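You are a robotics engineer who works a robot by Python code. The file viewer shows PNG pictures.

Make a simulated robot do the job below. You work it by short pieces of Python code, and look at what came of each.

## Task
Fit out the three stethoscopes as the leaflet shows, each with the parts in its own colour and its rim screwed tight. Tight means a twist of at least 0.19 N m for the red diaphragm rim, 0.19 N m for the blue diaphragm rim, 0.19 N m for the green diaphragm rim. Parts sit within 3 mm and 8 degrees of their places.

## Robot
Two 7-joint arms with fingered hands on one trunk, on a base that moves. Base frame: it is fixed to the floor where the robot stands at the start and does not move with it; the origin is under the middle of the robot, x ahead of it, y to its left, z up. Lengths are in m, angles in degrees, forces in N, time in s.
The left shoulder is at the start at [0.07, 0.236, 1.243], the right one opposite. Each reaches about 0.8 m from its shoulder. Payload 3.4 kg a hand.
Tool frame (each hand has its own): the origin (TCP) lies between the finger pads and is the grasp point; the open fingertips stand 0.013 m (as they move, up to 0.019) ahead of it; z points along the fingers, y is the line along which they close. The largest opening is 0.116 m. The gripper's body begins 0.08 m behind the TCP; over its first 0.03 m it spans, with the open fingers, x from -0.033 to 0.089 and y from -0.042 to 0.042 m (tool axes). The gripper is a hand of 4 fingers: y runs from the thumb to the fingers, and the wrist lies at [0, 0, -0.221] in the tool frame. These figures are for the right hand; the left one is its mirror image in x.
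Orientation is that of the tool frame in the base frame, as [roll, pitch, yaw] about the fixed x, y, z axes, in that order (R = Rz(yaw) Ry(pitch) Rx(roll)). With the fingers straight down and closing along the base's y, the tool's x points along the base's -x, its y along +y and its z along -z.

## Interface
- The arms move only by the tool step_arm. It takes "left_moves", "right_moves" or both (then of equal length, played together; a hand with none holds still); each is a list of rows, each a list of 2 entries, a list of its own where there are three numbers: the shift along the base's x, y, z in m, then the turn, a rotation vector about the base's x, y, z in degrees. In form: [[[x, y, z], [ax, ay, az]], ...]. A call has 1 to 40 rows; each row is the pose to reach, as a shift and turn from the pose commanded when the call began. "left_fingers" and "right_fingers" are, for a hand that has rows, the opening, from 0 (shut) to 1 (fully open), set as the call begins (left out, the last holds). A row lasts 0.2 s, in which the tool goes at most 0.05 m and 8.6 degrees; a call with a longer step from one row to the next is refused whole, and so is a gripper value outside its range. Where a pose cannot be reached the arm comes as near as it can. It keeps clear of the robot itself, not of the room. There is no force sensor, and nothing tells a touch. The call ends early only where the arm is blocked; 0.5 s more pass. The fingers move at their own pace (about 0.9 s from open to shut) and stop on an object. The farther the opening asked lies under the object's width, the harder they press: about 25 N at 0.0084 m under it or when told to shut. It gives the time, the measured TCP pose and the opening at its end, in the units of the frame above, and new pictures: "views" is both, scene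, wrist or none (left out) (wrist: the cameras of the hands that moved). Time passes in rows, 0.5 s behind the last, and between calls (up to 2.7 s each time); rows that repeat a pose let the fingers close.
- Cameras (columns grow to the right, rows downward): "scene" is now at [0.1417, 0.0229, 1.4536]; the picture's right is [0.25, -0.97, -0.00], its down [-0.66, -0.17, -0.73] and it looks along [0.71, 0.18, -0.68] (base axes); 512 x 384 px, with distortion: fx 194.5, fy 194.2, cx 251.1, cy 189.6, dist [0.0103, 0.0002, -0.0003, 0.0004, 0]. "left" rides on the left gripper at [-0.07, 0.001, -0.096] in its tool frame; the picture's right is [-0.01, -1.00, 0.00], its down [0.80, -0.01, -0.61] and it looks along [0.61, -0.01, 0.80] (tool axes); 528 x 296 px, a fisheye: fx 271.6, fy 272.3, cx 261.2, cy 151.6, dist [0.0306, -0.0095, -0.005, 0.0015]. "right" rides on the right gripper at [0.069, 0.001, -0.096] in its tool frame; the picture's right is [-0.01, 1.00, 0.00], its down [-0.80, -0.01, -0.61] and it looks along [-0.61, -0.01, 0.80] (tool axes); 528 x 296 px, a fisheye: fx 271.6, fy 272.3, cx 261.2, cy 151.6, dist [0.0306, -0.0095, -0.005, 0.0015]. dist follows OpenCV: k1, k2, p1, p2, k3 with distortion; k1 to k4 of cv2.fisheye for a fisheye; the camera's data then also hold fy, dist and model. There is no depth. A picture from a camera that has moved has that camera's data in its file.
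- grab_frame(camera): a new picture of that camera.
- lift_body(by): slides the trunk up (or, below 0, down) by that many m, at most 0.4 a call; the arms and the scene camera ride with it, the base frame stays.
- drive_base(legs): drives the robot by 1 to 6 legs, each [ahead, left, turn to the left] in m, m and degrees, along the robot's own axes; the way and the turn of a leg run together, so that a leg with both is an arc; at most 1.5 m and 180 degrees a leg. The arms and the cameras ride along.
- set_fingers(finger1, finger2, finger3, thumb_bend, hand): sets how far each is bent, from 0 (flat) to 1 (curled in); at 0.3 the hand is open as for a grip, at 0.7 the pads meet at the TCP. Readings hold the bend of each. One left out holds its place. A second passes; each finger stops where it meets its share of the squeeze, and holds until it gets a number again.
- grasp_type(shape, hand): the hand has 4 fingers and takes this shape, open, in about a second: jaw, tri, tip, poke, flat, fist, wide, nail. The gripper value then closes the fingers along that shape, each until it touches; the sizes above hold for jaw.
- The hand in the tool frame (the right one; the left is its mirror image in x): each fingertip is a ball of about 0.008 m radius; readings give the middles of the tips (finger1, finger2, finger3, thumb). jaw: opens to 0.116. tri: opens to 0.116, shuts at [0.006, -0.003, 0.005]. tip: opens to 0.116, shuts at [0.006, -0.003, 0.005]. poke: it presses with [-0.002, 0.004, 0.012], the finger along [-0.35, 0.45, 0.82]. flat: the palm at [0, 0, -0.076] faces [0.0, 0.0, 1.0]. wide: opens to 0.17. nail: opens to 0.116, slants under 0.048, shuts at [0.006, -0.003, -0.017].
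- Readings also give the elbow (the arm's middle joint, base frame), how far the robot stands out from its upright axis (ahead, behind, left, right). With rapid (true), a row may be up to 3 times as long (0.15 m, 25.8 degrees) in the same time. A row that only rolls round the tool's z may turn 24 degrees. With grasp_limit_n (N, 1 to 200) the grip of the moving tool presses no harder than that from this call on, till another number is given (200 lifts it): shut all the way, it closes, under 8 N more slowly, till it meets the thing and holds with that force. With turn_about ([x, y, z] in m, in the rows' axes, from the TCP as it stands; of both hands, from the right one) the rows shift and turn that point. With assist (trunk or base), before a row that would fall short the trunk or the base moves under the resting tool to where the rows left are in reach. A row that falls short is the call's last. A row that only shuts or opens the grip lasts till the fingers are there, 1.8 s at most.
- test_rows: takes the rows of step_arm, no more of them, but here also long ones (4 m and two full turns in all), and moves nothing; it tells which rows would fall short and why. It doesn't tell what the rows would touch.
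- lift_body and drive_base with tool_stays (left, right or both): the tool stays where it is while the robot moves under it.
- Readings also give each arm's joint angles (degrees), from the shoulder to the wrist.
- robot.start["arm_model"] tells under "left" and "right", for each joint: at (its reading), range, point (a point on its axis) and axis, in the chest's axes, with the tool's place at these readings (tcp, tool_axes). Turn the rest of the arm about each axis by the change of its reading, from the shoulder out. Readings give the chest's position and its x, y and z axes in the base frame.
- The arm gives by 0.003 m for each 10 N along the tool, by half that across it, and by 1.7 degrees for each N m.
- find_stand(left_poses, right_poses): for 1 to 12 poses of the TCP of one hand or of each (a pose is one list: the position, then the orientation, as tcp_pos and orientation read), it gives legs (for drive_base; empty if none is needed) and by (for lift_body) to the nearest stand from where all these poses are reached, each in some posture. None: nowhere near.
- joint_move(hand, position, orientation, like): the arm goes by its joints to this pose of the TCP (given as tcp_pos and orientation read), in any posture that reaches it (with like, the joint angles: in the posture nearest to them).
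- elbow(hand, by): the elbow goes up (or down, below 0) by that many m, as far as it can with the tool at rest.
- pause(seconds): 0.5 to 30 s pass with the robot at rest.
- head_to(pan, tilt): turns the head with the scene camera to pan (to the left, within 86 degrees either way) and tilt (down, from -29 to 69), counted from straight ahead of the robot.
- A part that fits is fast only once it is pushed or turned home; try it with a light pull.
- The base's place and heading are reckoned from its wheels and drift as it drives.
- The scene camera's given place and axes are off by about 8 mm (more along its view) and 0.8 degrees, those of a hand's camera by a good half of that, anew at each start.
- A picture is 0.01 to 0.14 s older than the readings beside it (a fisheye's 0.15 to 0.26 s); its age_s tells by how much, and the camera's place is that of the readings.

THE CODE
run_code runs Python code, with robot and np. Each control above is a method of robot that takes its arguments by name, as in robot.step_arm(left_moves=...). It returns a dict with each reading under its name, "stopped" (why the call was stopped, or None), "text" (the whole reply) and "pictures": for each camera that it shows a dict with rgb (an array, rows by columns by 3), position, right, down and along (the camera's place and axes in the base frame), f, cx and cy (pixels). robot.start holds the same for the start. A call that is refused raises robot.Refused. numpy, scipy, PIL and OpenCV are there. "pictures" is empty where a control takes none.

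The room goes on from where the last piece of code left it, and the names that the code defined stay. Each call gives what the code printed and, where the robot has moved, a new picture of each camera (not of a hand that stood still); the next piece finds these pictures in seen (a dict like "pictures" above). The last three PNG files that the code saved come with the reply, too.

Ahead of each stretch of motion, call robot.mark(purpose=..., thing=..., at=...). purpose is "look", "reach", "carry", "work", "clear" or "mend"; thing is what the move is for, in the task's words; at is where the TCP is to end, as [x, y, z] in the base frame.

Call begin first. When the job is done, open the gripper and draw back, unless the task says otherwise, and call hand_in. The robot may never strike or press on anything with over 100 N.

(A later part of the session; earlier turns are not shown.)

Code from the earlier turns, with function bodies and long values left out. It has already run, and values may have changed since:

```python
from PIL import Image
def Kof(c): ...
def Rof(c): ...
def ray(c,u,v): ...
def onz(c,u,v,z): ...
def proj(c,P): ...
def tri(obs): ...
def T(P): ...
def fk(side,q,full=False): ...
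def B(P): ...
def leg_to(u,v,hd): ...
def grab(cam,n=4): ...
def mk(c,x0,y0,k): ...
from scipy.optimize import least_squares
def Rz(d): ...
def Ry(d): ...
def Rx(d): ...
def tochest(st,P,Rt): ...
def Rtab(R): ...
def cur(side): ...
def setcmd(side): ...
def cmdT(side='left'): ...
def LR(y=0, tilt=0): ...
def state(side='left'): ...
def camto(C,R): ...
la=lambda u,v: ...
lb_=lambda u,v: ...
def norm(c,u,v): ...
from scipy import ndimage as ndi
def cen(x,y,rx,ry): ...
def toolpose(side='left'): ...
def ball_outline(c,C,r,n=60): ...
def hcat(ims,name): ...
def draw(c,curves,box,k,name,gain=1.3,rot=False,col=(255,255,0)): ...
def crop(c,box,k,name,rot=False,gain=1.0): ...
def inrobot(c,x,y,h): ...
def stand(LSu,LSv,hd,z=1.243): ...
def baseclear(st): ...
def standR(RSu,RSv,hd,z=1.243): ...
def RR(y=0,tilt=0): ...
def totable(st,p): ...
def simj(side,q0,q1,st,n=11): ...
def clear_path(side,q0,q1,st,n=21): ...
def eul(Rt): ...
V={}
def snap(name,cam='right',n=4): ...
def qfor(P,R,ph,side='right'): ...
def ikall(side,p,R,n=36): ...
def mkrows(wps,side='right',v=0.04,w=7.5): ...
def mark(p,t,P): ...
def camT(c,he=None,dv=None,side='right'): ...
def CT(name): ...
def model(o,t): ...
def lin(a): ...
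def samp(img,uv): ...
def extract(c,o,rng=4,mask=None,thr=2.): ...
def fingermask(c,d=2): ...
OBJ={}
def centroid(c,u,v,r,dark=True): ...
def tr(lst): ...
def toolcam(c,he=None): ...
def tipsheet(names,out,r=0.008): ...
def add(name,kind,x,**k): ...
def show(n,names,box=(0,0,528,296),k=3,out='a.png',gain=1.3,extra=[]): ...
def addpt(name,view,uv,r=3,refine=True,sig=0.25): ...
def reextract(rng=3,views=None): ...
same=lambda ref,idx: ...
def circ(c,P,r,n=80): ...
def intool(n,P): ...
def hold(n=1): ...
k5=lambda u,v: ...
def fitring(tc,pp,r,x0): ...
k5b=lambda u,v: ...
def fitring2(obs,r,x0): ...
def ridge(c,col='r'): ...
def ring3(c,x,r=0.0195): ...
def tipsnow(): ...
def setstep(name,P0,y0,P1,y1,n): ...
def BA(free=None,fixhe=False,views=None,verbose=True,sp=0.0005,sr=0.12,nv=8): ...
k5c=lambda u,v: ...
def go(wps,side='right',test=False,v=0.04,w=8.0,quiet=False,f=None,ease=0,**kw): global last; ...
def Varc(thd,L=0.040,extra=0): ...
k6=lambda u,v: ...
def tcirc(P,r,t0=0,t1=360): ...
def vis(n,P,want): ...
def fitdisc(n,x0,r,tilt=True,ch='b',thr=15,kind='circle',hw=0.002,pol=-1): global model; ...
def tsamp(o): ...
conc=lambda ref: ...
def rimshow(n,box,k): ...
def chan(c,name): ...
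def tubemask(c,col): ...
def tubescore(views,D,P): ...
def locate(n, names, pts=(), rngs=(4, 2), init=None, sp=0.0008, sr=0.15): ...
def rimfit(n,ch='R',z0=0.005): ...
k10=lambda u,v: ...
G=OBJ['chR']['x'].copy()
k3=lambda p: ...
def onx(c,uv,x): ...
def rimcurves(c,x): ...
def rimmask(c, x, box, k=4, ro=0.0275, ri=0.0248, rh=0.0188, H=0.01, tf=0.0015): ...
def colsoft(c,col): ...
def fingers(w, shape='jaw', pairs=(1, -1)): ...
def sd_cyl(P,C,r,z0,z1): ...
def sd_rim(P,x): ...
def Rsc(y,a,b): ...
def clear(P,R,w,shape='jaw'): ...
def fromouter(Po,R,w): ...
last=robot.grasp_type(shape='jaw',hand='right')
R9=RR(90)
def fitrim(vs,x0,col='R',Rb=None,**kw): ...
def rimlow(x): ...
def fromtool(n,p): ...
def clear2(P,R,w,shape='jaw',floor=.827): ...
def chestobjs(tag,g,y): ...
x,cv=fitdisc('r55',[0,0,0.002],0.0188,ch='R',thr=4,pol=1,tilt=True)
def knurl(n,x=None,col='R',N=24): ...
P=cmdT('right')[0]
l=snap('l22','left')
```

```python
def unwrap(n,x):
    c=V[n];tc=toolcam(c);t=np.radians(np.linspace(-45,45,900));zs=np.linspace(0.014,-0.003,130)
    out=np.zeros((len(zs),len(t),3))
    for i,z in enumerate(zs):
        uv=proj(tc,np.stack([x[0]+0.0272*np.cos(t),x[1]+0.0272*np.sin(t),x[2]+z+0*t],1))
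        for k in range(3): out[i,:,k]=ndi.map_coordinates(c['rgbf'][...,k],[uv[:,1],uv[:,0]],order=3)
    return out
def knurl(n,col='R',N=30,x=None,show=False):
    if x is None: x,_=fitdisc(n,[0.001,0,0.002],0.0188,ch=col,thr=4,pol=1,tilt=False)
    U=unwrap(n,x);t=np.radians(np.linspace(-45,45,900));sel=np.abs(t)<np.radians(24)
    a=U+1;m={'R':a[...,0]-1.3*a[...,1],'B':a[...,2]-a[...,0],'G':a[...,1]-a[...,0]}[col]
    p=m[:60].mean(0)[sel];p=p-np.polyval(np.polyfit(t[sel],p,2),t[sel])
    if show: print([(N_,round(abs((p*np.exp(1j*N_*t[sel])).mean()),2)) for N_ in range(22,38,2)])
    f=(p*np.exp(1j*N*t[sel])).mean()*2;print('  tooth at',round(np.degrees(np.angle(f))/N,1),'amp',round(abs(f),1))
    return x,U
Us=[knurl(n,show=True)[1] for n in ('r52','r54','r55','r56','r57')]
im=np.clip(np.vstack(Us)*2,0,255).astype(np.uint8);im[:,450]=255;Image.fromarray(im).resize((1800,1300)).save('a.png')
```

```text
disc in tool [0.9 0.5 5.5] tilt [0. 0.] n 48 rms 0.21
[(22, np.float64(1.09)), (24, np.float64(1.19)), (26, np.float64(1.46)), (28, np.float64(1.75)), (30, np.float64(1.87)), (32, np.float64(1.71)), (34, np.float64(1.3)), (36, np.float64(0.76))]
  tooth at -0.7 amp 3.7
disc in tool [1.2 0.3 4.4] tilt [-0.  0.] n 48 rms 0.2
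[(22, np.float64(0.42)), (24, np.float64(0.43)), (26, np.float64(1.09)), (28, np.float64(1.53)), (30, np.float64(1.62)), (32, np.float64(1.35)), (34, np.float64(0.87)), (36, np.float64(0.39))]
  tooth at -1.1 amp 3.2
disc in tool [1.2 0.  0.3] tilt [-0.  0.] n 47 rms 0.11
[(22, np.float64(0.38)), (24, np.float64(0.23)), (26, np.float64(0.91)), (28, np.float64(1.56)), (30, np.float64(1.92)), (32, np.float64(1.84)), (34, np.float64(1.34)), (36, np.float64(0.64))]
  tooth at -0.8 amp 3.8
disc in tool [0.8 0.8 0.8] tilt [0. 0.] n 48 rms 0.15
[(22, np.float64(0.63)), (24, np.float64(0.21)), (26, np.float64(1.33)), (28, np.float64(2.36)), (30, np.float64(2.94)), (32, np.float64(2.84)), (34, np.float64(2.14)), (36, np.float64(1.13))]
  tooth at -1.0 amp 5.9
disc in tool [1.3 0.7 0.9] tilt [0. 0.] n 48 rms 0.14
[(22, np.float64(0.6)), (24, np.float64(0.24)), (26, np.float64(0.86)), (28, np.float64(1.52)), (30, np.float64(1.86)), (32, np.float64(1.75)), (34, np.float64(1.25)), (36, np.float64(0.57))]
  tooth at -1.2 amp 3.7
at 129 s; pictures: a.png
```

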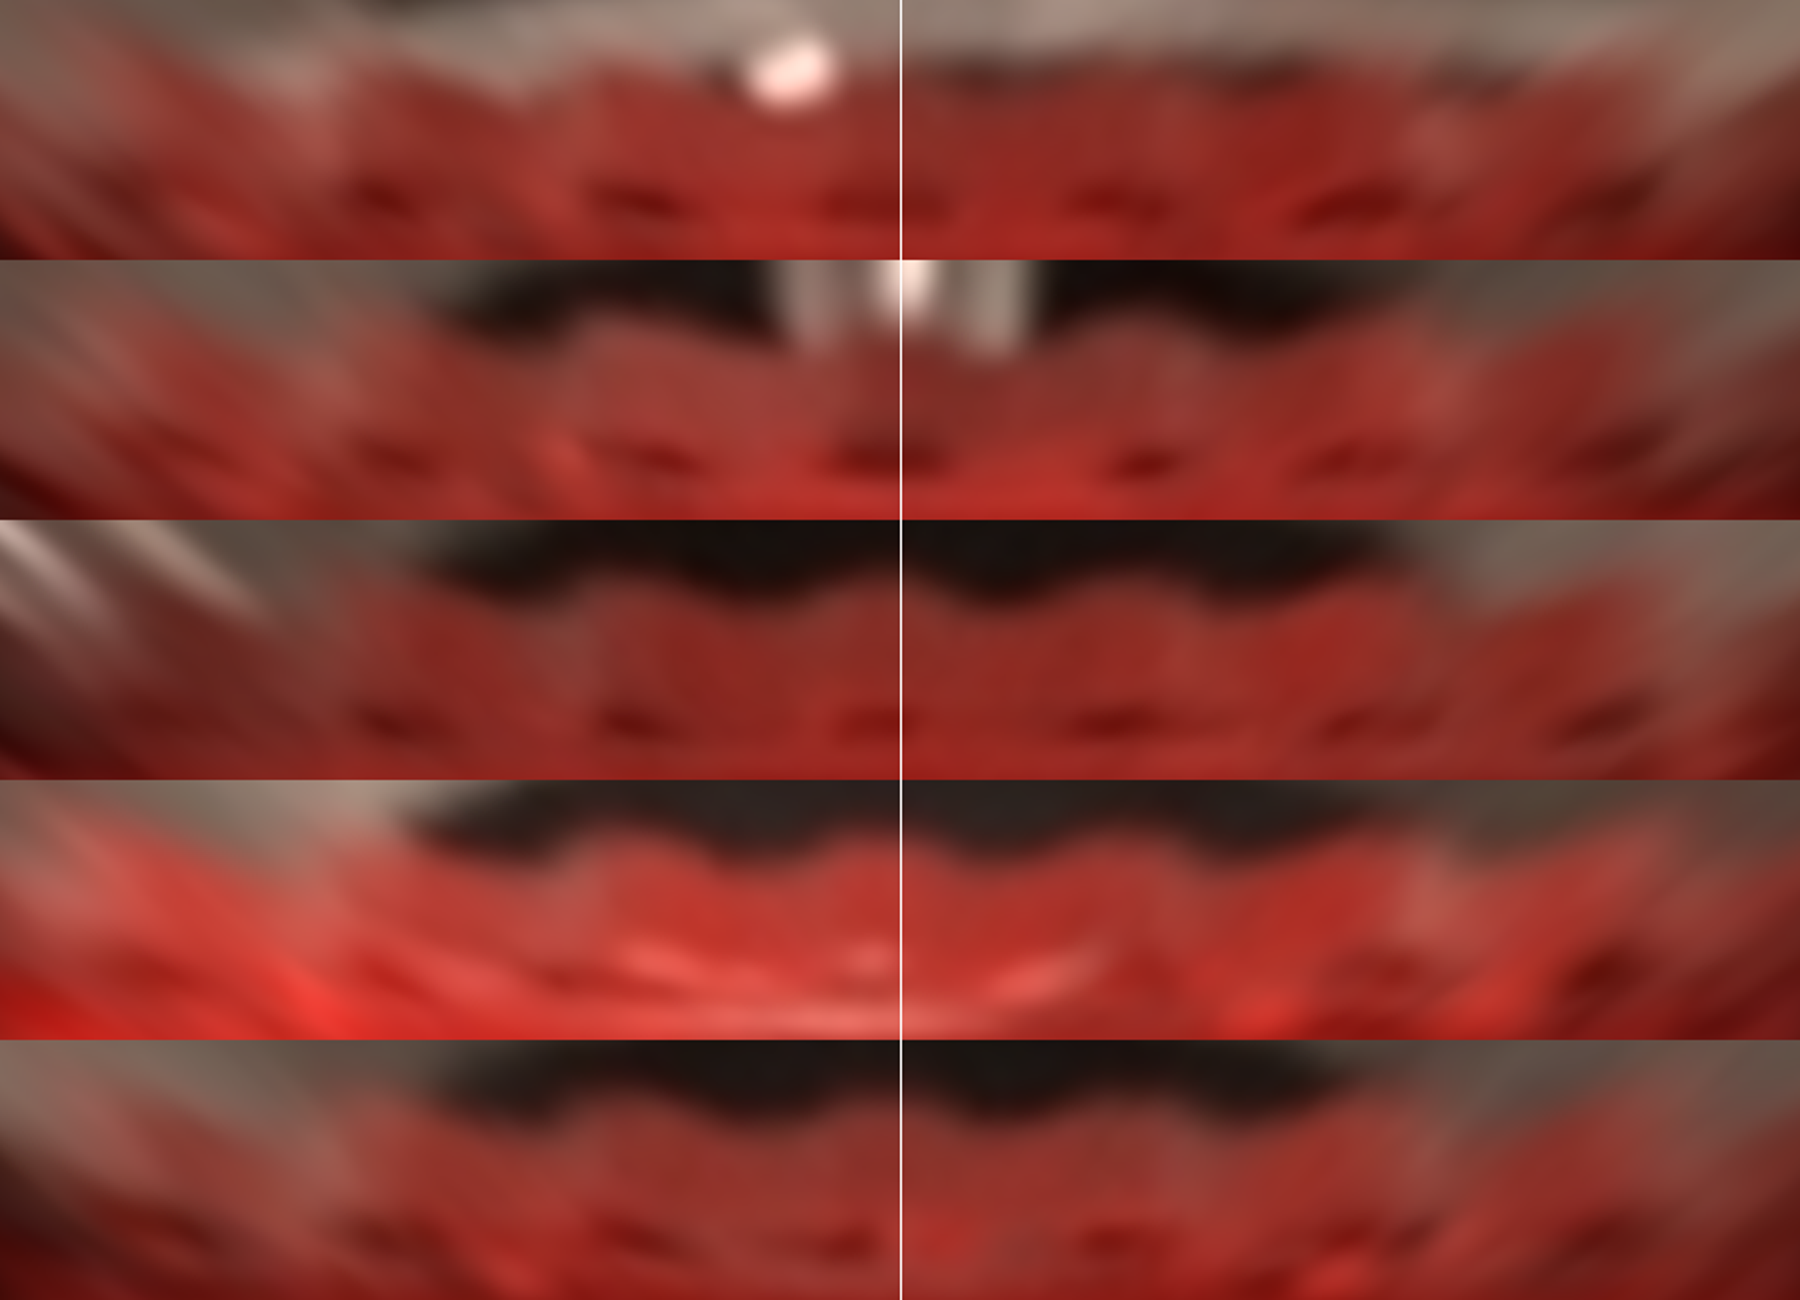

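```python
def rimheight(n,col='R',skip=0):
    c=V[n];tc=toolcam(c);m=fingermask(c,1)
    x,_=fitdisc(n,[0.001,0,0.002],0.0188,ch=col,thr=4,pol=1,tilt=False)
    Rt=Rof(CT(n)).T@Rof(tc)   # tool -> table
    dn=Rt.T@np.array([0,0,-1.])
    h=0.040
    global model
    old=model
    try:
        for rng in (4,2,1.2):
            C=x[:3]+dn*h
            pts=lambda C,t:C+np.stack([0.0197*np.cos(t),0.0197*np.sin(t),0*t],1)
            o=dict(kind='circle',x=np.r_[C,0.0197],ch='g',pol=1,thr=3,arc=(-32,32));model=old;e=extract(tc,o,rng,m)
            if skip: e=e[np.abs(np.degrees(e[:,0]))>skip]
            so=least_squares(lambda y:((proj(tc,pts(x[:3]+dn*y[0]*1e-3,e[:,0]))-e[:,1:3])*e[:,3:5]).sum(1),[h*1e3],loss='soft_l1',f_scale=0.3);h=so.x[0]*1e-3
    finally: model=old
    print(n,'rim top z',round(0.8303+h,4),len(e));return h
rimheight('r54',skip=17)
for n in ('r55','r56','r57'): rimheight(n)
```

```text
disc in tool [1.2 0.3 4.4] tilt [-0.  0.] n 48 rms 0.2
r54 rim top z 0.8692 12
disc in tool [1.2 0.  0.3] tilt [-0.  0.] n 47 rms 0.11
r55 rim top z 0.8691 24
disc in tool [0.8 0.8 0.8] tilt [0. 0.] n 48 rms 0.15
r56 rim top z 0.8697 24
disc in tool [1.3 0.7 0.9] tilt [0. 0.] n 48 rms 0.14
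r57 rim top z 0.8689 24
at 129 s; pictures: none, as the robot has not moved
```

```python
P,Rn=cmdT('right')
go([(P+[0,0,0.0035],Rn,0.002)],ease=1)
print(last['right_fingertips'])
c=snap('r58');knurl('r58');rimheight('r58')
crop(V['r58'],(150,20,380,220),5,'a.png',gain=1.6)
l=snap('l23','left');crop(l,(110,10,220,80),10,'b.png',gain=1.3)
```

```text
t 130.1 stopped None tcpT [0.8148 0.3124 0.8722] err mm [-0.4  0.7 -3.1] rot err [0.04 0.09 0.1 ] w 0.042 q [56.1, 6.8, -40.5, 45.3, -143.8, 91.6, 167.2] elb [0.6258 0.0726 1.1107] chest [0.2321 0.1101 1.2438]
[[0.0185, 0.0288, 0.0047], [-0.0191, 0.0278, 0.0054], [-0.0189, -0.0273, 0.0046], [0.0194, -0.0277, 0.0044]]
disc in tool [1.3 0.7 1.3] tilt [-0.  0.] n 48 rms 0.15
  tooth at -1.2 amp 3.6
disc in tool [1.3 0.7 1.3] tilt [-0.  0.] n 48 rms 0.15
r58 rim top z 0.8689 24
at 130 s; pictures: scene, a.png, b.png
```

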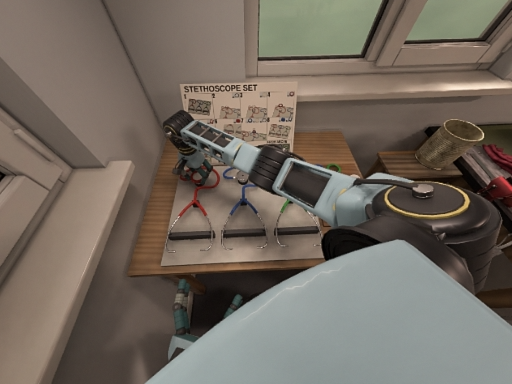

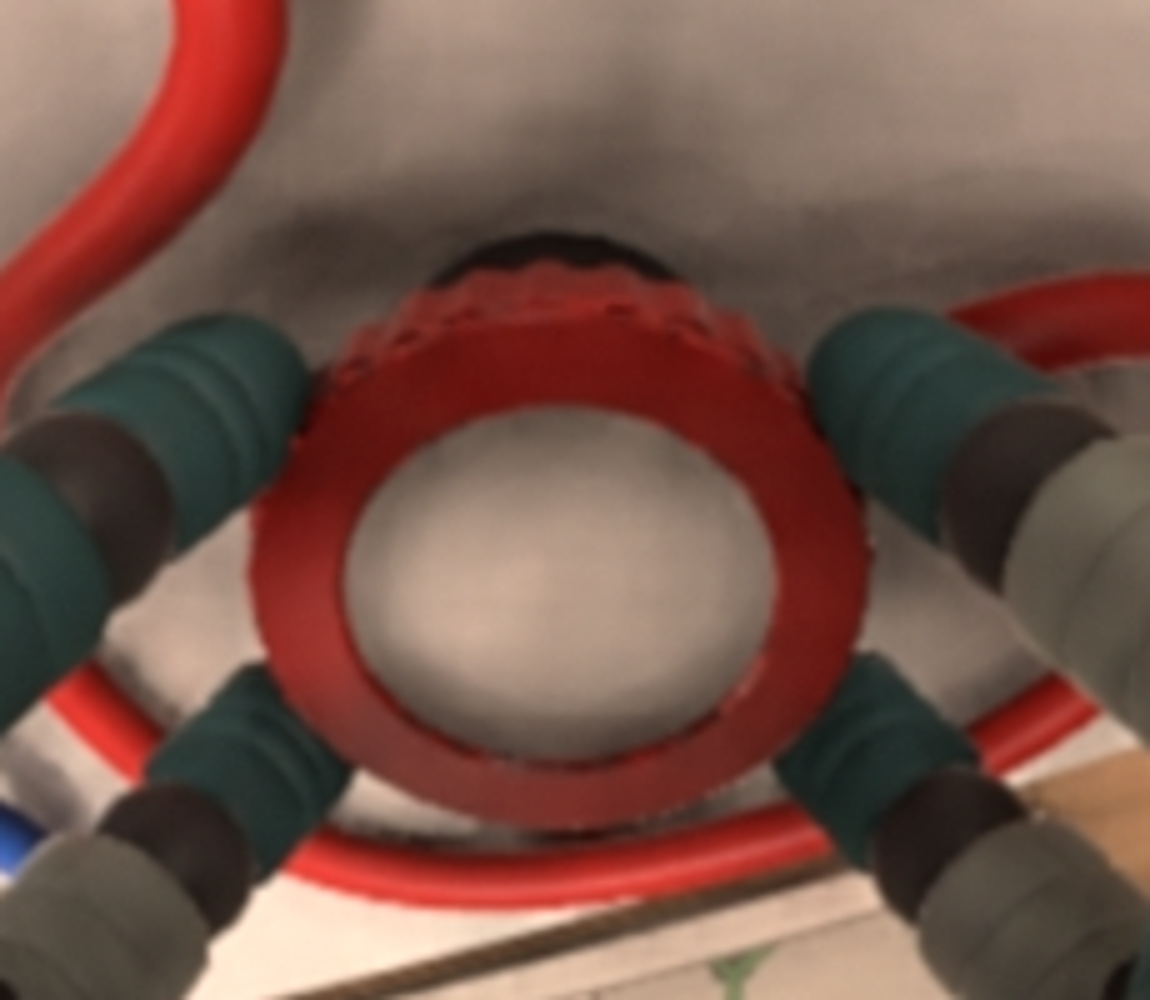

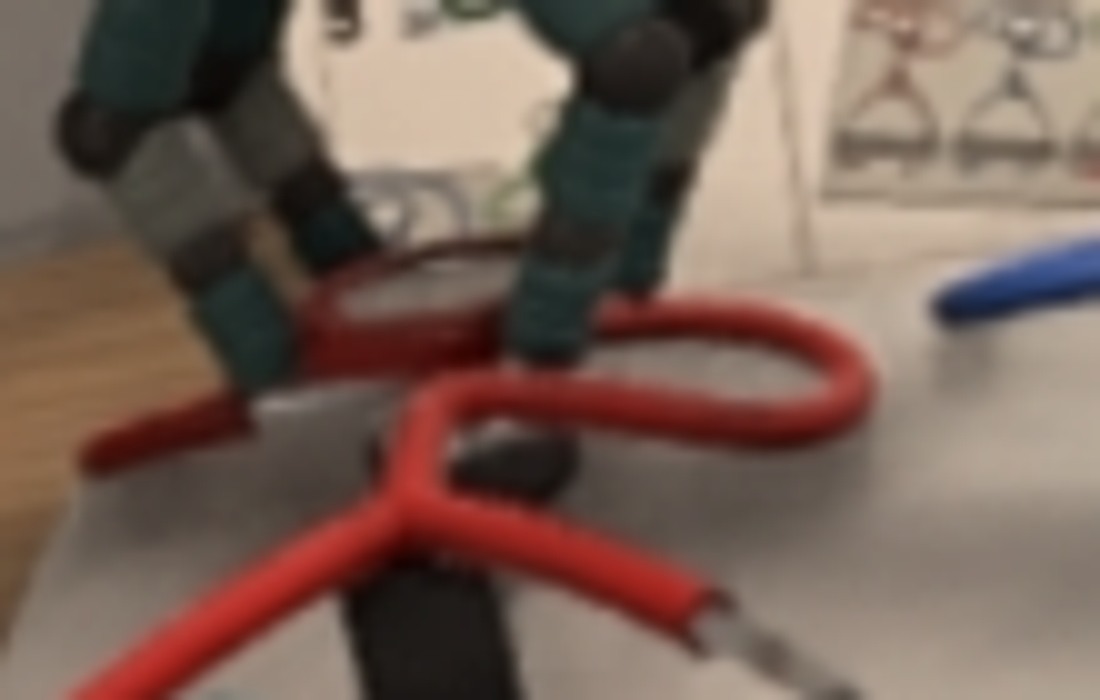

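```python
print(min(clear2((G[0],G[1],0.879),RR(y),0.050)['tube'][0] for y in range(0,180,5)))
PR=np.array([0.8155,0.3120,0.8718])
P,Rn=cmdT('right')
go([(PR+[0,0,0.003],Rn),(PR+[0,0,0.008],Rn,0.006)]+[(PR+[0,0,0.008],RR(y),0.04,23) for y in (-112,-22,68,136)]+[(PR,RR(136),0.005)],f=0.050/0.116,grasp_limit_n=10,ease=1)
c=snap('r59');x,_=knurl('r59');rimheight('r59',skip=0)
crop(V['r59'],(150,20,380,220),5,'a.png',gain=1.6)
```

```text
1.6
t 135.0 stopped None tcpT [0.8142 0.3105 0.8723] err mm [-1.3 -1.5  0.5] rot err [-0.21 -0.07  0.2 ] w 0.0496 q [68.2, 13.9, -75.0, 44.7, -111.8, 81.6, -163.2] elb [0.6525 0.0604 1.1481] chest [0.2314 0.1108 1.2449]
disc in tool [2.1 0.5 1.7] tilt [0. 0.] n 48 rms 0.12
  tooth at 1.0 amp 3.9
disc in tool [2.1 0.5 1.7] tilt [0. 0.] n 48 rms 0.12
r59 rim top z 0.8687 24
at 135 s; pictures: scene, right, a.png
```

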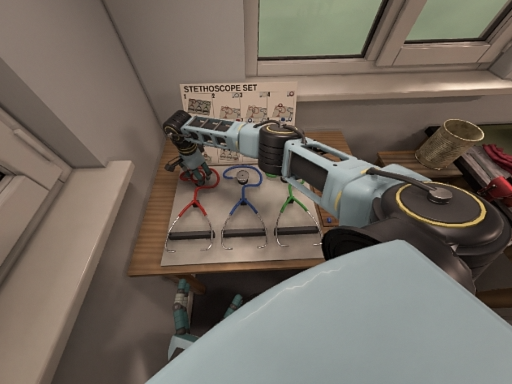

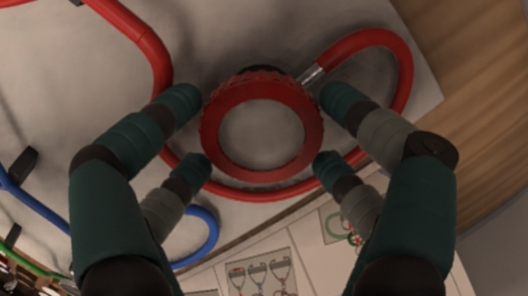

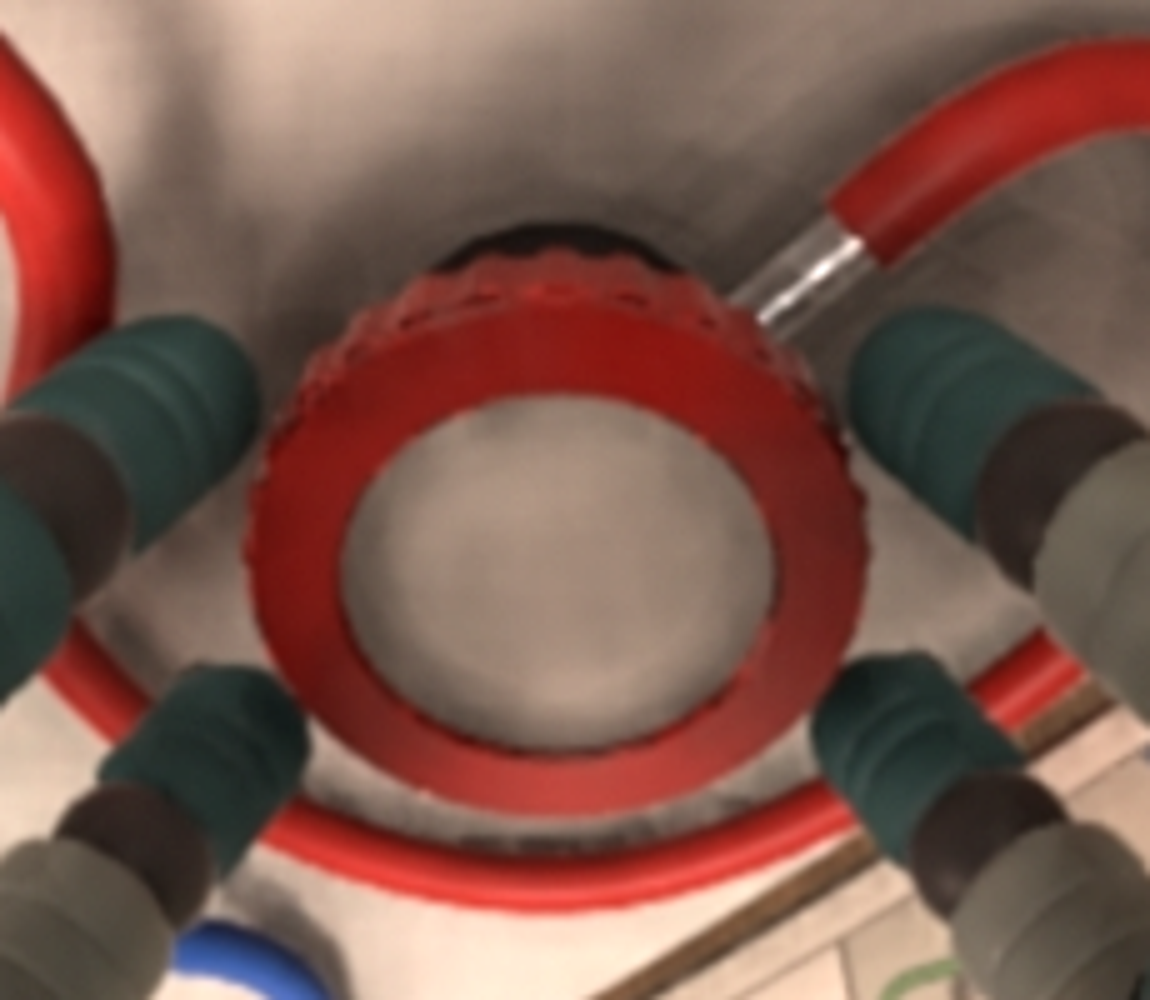

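```python
P,Rn=cmdT('right');P=P+Rn@np.array([0.0008,0,0.0003])
go([(P,Rn)]*3,f=0.030/0.116,grasp_limit_n=6,quiet=True)
c=snap('r60');x,_=knurl('r60');state('right')
go([(P,RR(136-101),0.04,21)],ease=2)
print(last['right_fingertips'])
c=snap('r61');knurl('r61');rimheight('r61')
crop(V['r61'],(150,20,380,220),5,'a.png',gain=1.6)
```

```text
disc in tool [1.5 0.2 1. ] tilt [-0.  0.] n 48 rms 0.15
  tooth at 1.0 amp 3.8
t 135.9 stopped None tcpT [0.8149 0.3122 0.8721] err mm [ 0.  -0.4  0.6] rot err [-0.14 -0.   -0.  ] w 0.0415 q [68.2, 13.7, -75.0, 44.5, -111.8, 81.6, -163.1] elb [0.6529 0.0568 1.1487] chest [0.2315 0.1109 1.2449]
t 137.7 stopped None tcpT [0.8129 0.3128 0.8728] err mm [-2.   0.3  1.3] rot err [ 0.14 -0.02 -0.2 ] w 0.0415 q [65.1, 13.0, -66.8, 45.1, -118.9, 84.2, -63.1] elb [0.6482 0.0571 1.1399] chest [0.2297 0.1103 1.2419]
[[0.0189, 0.0296, 0.0049], [-0.0192, 0.0281, 0.0048], [-0.0195, -0.0275, 0.0055], [0.019, -0.0291, 0.0052]]
disc in tool [1.3 0.3 1. ] tilt [-0.  0.] n 48 rms 0.16
  tooth at 0.8 amp 3.9
disc in tool [1.3 0.3 1. ] tilt [-0.  0.] n 48 rms 0.16
r61 rim top z 0.8692 24
at 138 s; pictures: scene, right, a.png
```

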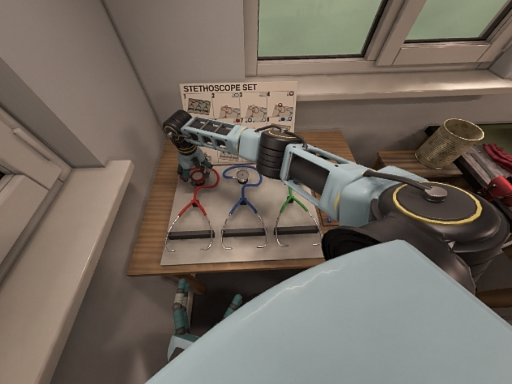

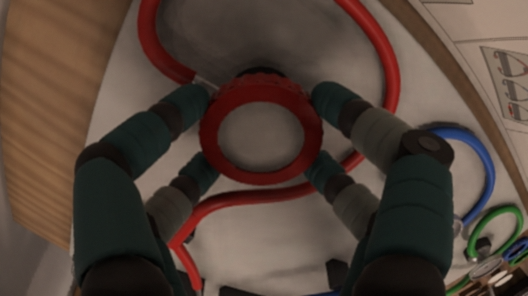

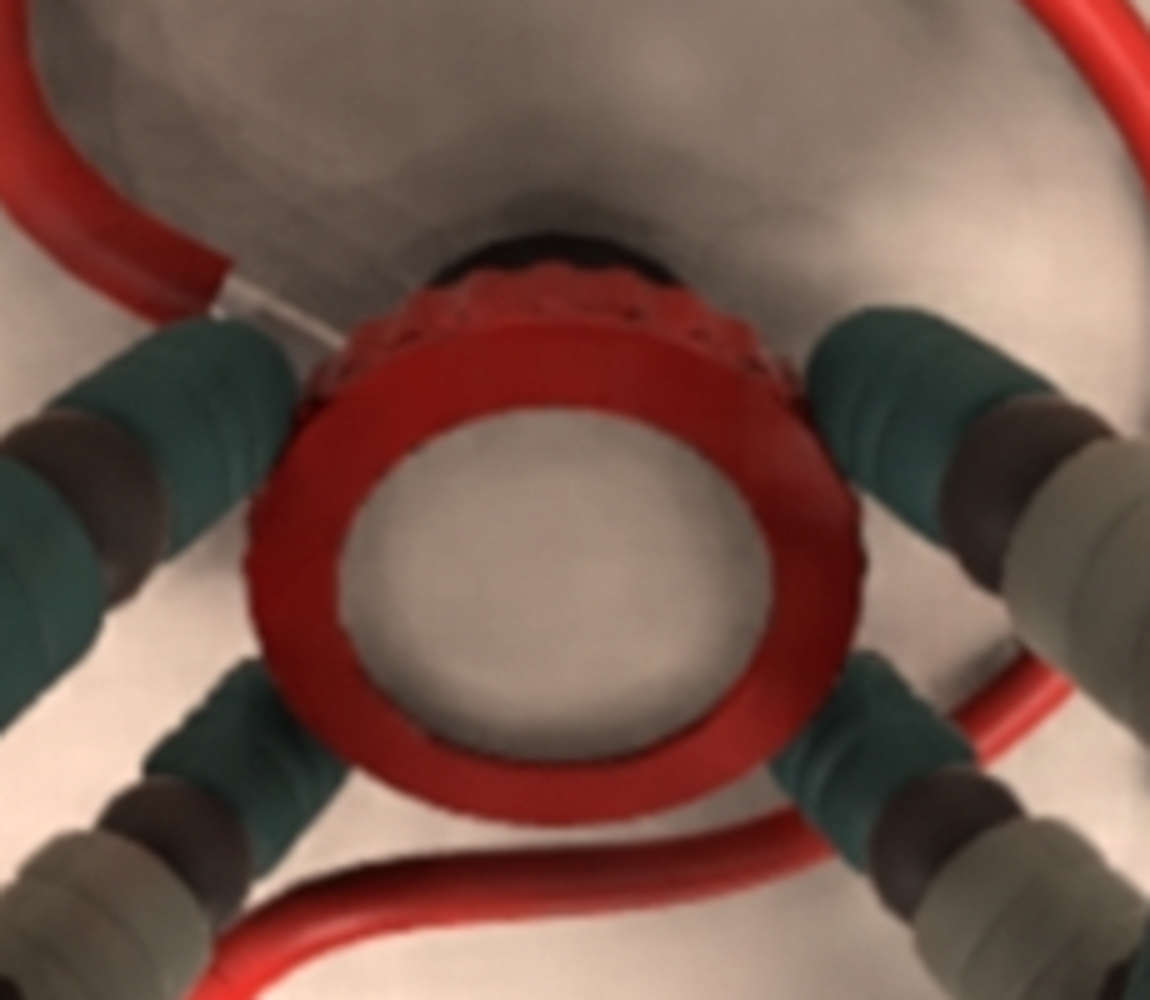

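```python
def phase(n,col='R'):
    import io,contextlib
    with contextlib.redirect_stdout(io.StringIO()): x,U=knurl(n,col)
    t=np.radians(np.linspace(-45,45,900));sel=np.abs(t)<np.radians(24)
    a=U+1;m={'R':a[...,0]-1.3*a[...,1],'B':a[...,2]-a[...,0],'G':a[...,1]-a[...,0]}[col]
    p=m[:60].mean(0)[sel];p=p-np.polyval(np.polyfit(t[sel],p,2),t[sel]);f=(p*np.exp(1j*30*t[sel])).mean()*2
    return np.degrees(np.angle(f))/30,abs(f),x
ph0=phase('r61')[0];yy=35;k=62
for step in (79,79,79):
    yy-=step;go([(P,RR(yy),0.04,20)],ease=2)
    n='r%d'%k;k+=1;snap(n);ph,amp,x=phase(n);d=(ph-ph0+6)%12-6
    print(n,'y',yy,'slip',round(d,1),'amp',round(amp,1),np.round(x[:3]*1e3,1),last['right_fingertips']);rimheight(n)
    if abs(d)>0.9: break
crop(V[n],(150,20,380,220),5,'a.png',gain=1.6)
```

```text
t 139.2 stopped None tcpT [0.8129 0.313  0.8719] err mm [-2.1  0.5  0.4] rot err [ 0.21  0.36 -0.1 ] w 0.0402 q [63.2, 12.1, -61.6, 45.0, -123.3, 85.8, 14.8] elb [0.6436 0.059  1.1273] chest [0.2313 0.1101 1.242 ]
r62 y -44 slip 0.4 amp 4.7 [1.1 1.  1.3] [[0.0189, 0.0296, 0.0049], [-0.0192, 0.0281, 0.0048], [-0.0191, -0.0273, 0.005], [0.019, -0.0291, 0.0052]]
disc in tool [1.1 1.  1.3] tilt [-0.  0.] n 48 rms 0.15
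r62 rim top z 0.8686 24
t 140.9 stopped None tcpT [0.8143 0.3132 0.8704] err mm [-0.7  0.6 -1.1] rot err [0.05 0.08 0.1 ] w 0.0405 q [59.7, 9.5, -51.8, 44.2, -133.0, 88.2, 91.2] elb [0.6355 0.0682 1.1204] chest [0.2317 0.1116 1.245 ]
r63 y -123 slip -0.2 amp 4.7 [1.4 0.8 1. ] [[0.0189, 0.0296, 0.0049], [-0.0192, 0.0281, 0.0048], [-0.0191, -0.0273, 0.005], [0.019, -0.0291, 0.0052]]
disc in tool [1.4 0.8 1. ] tilt [0. 0.] n 48 rms 0.13
r63 rim top z 0.8684 24
t 142.5 stopped None tcpT [0.8142 0.313  0.8705] err mm [-0.7  0.5 -1. ] rot err [-0.04 -0.09  0.1 ] w 0.0416 q [56.3, 6.8, -41.3, 44.9, -143.4, 91.1, 167.6] elb [0.6277 0.0699 1.1095] chest [0.2316 0.1092 1.2443]
r64 y -202 slip -0.8 amp 4.0 [1.2 0.6 0.9] [[0.0189, 0.0296, 0.0049], [-0.0192, 0.0281, 0.0048], [-0.0192, -0.0276, 0.0043], [0.0178, -0.0286, 0.0037]]
disc in tool [1.2 0.6 0.9] tilt [0. 0.] n 48 rms 0.13
r64 rim top z 0.8677 24
at 143 s; pictures: scene, right, a.png
```

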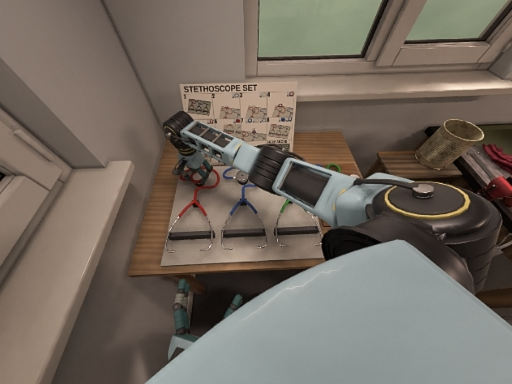

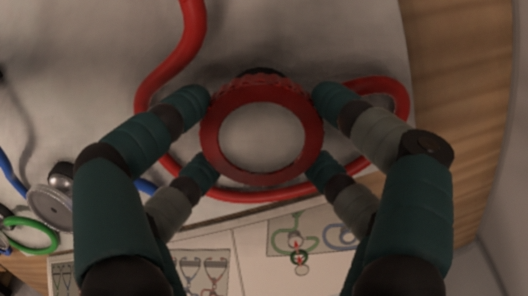

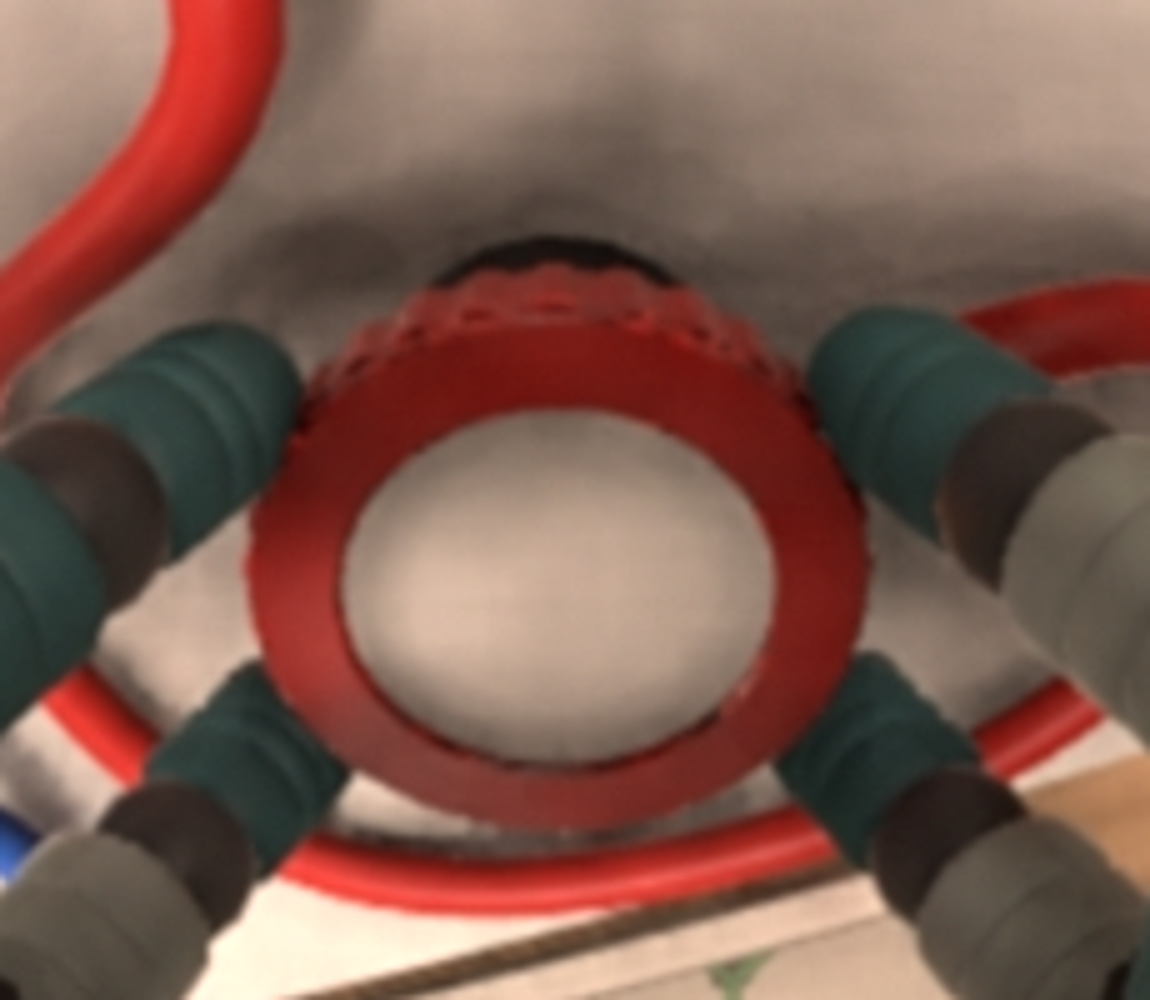

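```python
P,Rn=cmdT('right');PR=P+[0,0,-0.001]
go([(P,Rn),(PR+[0,0,0.009],Rn,0.005),(PR+[0,0,0.009],RR(-64),0.04,23.2),(PR,RR(-64),0.005)],f=0.050/0.116,grasp_limit_n=10,ease=1)
go(hold(3),f=0.030/0.116,grasp_limit_n=6)
snap('r65');ph0,amp,x=phase('r65');print(ph0,amp,np.round(x[:3]*1e3,1),last['right_fingertips'],'expected phase',(phase('r64')[0]+138+6)%12-6)
yy=-64;k=66
for step in (20,20):
    yy-=step;go([(PR,RR(yy),0.04,10)],ease=1)
    n='r%d'%k;k+=1;snap(n);ph,amp,x=phase(n);d=(ph-ph0+6)%12-6
    print(n,'y',yy,'slip',round(d,1),'amp',round(amp,1),np.round(x[:3]*1e3,1),last['right_fingertips'])
    if abs(d)>2: break
crop(V[n],(150,20,380,220),5,'a.png',gain=1.6)
```

```text
t 145.8 stopped None tcpT [0.8152 0.3132 0.871 ] err mm [0.3 0.6 0.5] rot err [ 0.    0.22 -0.1 ] w 0.0499 q [62.0, 10.9, -57.9, 43.8, -127.0, 86.6, 33.4] elb [0.6405 0.0631 1.1275] chest [0.2314 0.1094 1.2438]
t 146.9 stopped None tcpT [0.8147 0.3131 0.8707] err mm [-0.2  0.5  0.2] rot err [ 0.09  0.27 -0.2 ] w 0.0407 q [61.8, 11.0, -57.9, 44.2, -127.0, 86.6, 33.7] elb [0.6401 0.061  1.1286] chest [0.2313 0.1093 1.2438]
-5.5117696021892835 5.881598841039942 [0.1 1.3 0.8] [[0.0193, 0.0289, 0.0045], [-0.0188, 0.0286, 0.0054], [-0.0197, -0.0284, 0.0036], [0.0188, -0.0273, 0.0038]] expected phase -5.97766356646008
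t 147.8 stopped None tcpT [0.8147 0.3128 0.8709] err mm [-0.3  0.2  0.4] rot err [0.17 0.32 0.2 ] w 0.0403 q [61.2, 10.9, -56.3, 44.6, -128.5, 87.1, 53.1] elb [0.639 0.064 1.127] chest [0.2316 0.1095 1.2438]
r66 y -84 slip -0.5 amp 5.4 [0.2 1.2 0.7] [[0.0193, 0.0289, 0.0045], [-0.0188, 0.0286, 0.0054], [-0.0197, -0.0284, 0.0036], [0.0188, -0.0273, 0.0038]]
t 148.8 stopped None tcpT [0.8155 0.313  0.8713] err mm [0.6 0.4 0.8] rot err [ 0.24  0.15 -0.1 ] w 0.0405 q [60.7, 10.4, -54.6, 44.4, -130.1, 87.5, 73.1] elb [0.6367 0.0622 1.1253] chest [0.2315 0.1089 1.2438]
r67 y -104 slip -0.7 amp 5.7 [0.4 1.2 0.5] [[0.0193, 0.0289, 0.0045], [-0.0188, 0.0286, 0.0054], [-0.0197, -0.0284, 0.0036], [0.0186, -0.0271, 0.0058]]
at 149 s; pictures: scene, right, a.png
```

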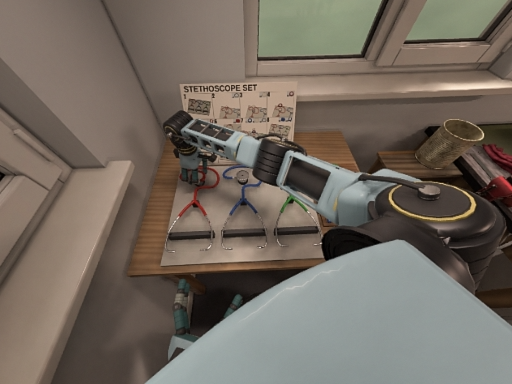

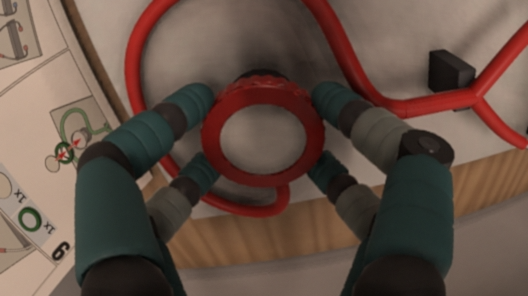

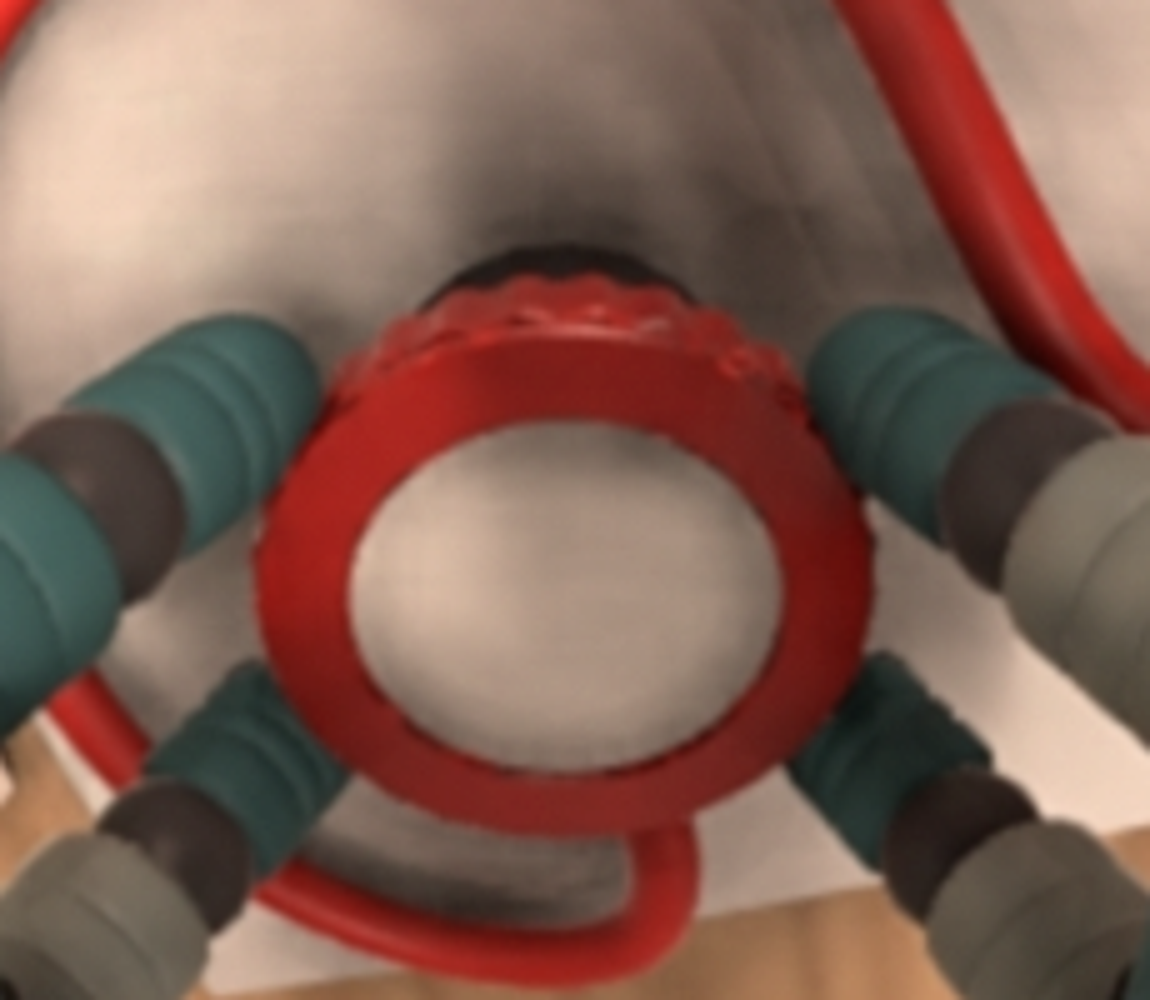

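```python
for step in (32,32,32):
    yy-=step;go([(PR,RR(yy),0.04,16)],ease=1)
    n='r%d'%k;k+=1;snap(n);ph,amp,x=phase(n);d=(ph-ph0+6)%12-6
    print(n,'y',yy,'slip',round(d,1),'amp',round(amp,1),np.round(x[:3]*1e3,1),last['right_fingertips'])
    if abs(d)>2: break
rimheight(n)
crop(V[n],(150,20,380,220),5,'a.png',gain=1.6)
```

```text
t 149.7 stopped None tcpT [0.8153 0.3129 0.8712] err mm [0.4 0.4 0.7] rot err [0.14 0.14 0.1 ] w 0.0404 q [59.8, 9.5, -51.9, 43.9, -132.8, 88.1, 103.9] elb [0.6355 0.0639 1.1246] chest [0.2303 0.11   1.2434]
r68 y -136 slip -1.3 amp 5.0 [0.6 1.2 0.4] [[0.0193, 0.0289, 0.0045], [-0.0188, 0.0286, 0.0054], [-0.0197, -0.0284, 0.0036], [0.019, -0.0282, 0.0046]]
t 150.6 stopped None tcpT [0.8154 0.3133 0.8713] err mm [0.5 0.8 0.8] rot err [ 0.31 -0.03  0.8 ] w 0.0405 q [57.8, 8.0, -45.9, 44.3, -138.6, 89.5, 133.9] elb [0.6311 0.0696 1.114 ] chest [0.2311 0.1105 1.2445]
r69 y -168 slip -0.2 amp 5.3 [1.1 0.7 0.6] [[0.0195, 0.0277, 0.0051], [-0.0189, 0.0279, 0.0044], [-0.0197, -0.0284, 0.0036], [0.019, -0.0282, 0.0046]]
t 151.6 stopped None tcpT [0.8153 0.313  0.8712] err mm [0.4 0.5 0.7] rot err [-0.03  0.22  0.7 ] w 0.0405 q [57.1, 6.8, -42.6, 43.7, -141.9, 90.4, 164.8] elb [0.6253 0.0709 1.1124] chest [0.2312 0.1104 1.2445]
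r70 y -200 slip 3.6 amp 4.1 [1.  0.8 0.6] [[0.0188, 0.0276, 0.0041], [-0.0191, 0.0285, 0.0046], [-0.0197, -0.0284, 0.0036], [0.019, -0.0282, 0.0046]]
disc in tool [1.  0.8 0.6] tilt [0. 0.] n 48 rms 0.15
r70 rim top z 0.8678 24
at 152 s; pictures: scene, right, a.png
```

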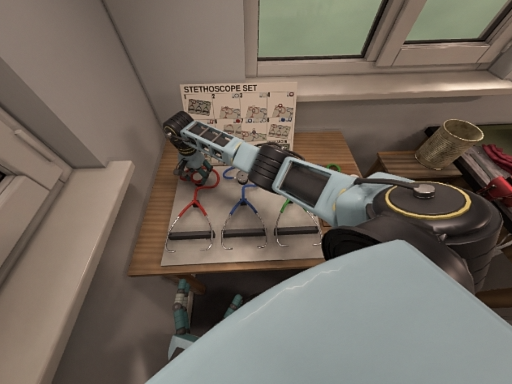

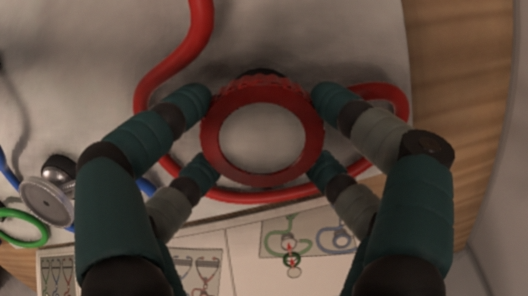

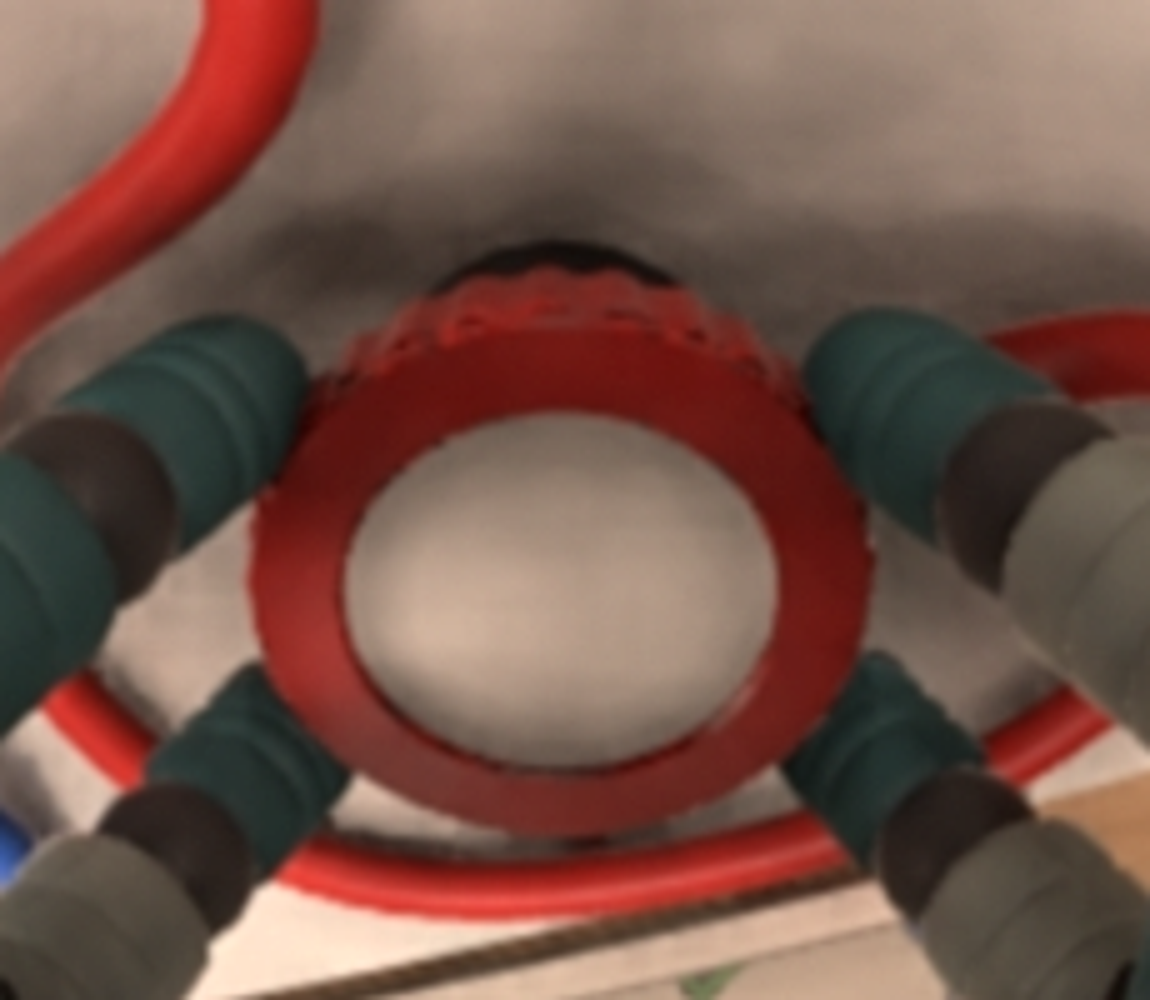

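```python
cand=[]
for n in V:
    if n[0]=='r' and n[1:].isdigit():
        c=CT(n);P=np.array([0.680,-0.2388,0.835]);uv=proj(c,P)[0];d=np.linalg.norm(P-c['position'])
        if 10<uv[0]<518 and 10<uv[1]<286 and d<0.3: cand.append((round(d,3),n,np.round(uv),np.round(c['position'],3)))
cand.sort(key=lambda t:t[0]);[print(t) for t in cand]
ims=[]
for d,n,uv,p in cand[:6]:
    u_,v_=uv.astype(int);ims.append(np.array(crop(V[n],(u_-50,v_-50,u_+50,v_+50),6,None,gain=1.5)))
while len(ims)<6: ims.append(ims[0]*0)
Image.fromarray(np.vstack([np.hstack(ims[:3]),np.hstack(ims[3:])])).save('a.png')
print(OBJ['tagR'])
```

```text
(np.float64(0.182), 'r5', array([387., 204.]), array([ 0.806, -0.16 ,  0.941]))
(np.float64(0.182), 'r6', array([387., 204.]), array([ 0.806, -0.16 ,  0.941]))
(np.float64(0.183), 'r4', array([386., 203.]), array([ 0.806, -0.16 ,  0.942]))
(np.float64(0.186), 'r7', array([387., 203.]), array([ 0.808, -0.158,  0.944]))
(np.float64(0.206), 'r3', array([370., 168.]), array([ 0.806, -0.16 ,  0.977]))
(np.float64(0.226), 'r2', array([366.,  76.]), array([ 0.791, -0.216,  1.031]))
(np.float64(0.226), 'r24', array([366., 259.]), array([ 0.865, -0.158,  0.937]))
(np.float64(0.226), 'r25', array([366., 258.]), array([ 0.865, -0.158,  0.937]))
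(np.float64(0.227), 'r23', array([364., 255.]), array([ 0.866, -0.159,  0.939]))
(np.float64(0.228), 'r26', array([364., 256.]), array([ 0.866, -0.159,  0.939]))
(np.float64(0.228), 'r27', array([363., 254.]), array([ 0.866, -0.16 ,  0.941]))
(np.float64(0.229), 'r28', array([363., 254.]), array([ 0.866, -0.16 ,  0.941]))
(np.float64(0.233), 'r29', array([362., 244.]), array([ 0.866, -0.159,  0.951]))
(np.float64(0.234), 'r8', array([381., 154.]), array([ 0.812, -0.14 ,  1.001]))
(np.float64(0.241), 'r22', array([354., 228.]), array([ 0.866, -0.161,  0.967]))
(np.float64(0.274), 'r37', array([209., 283.]), array([ 0.924, -0.292,  0.948]))
(np.float64(0.283), 'r34', array([210., 265.]), array([ 0.925, -0.293,  0.968]))
{'kind': 'rect', 'x': array([ 0.6802, -0.2388,  0.8407,  0.0349,  0.0123,  0.0067]), 'ch': 'g', 'thr': 8, 'prior': <function <lambda>.<locals>.<lambda> at 0x7f25dbba59e0>}
at 152 s; pictures: a.png
```

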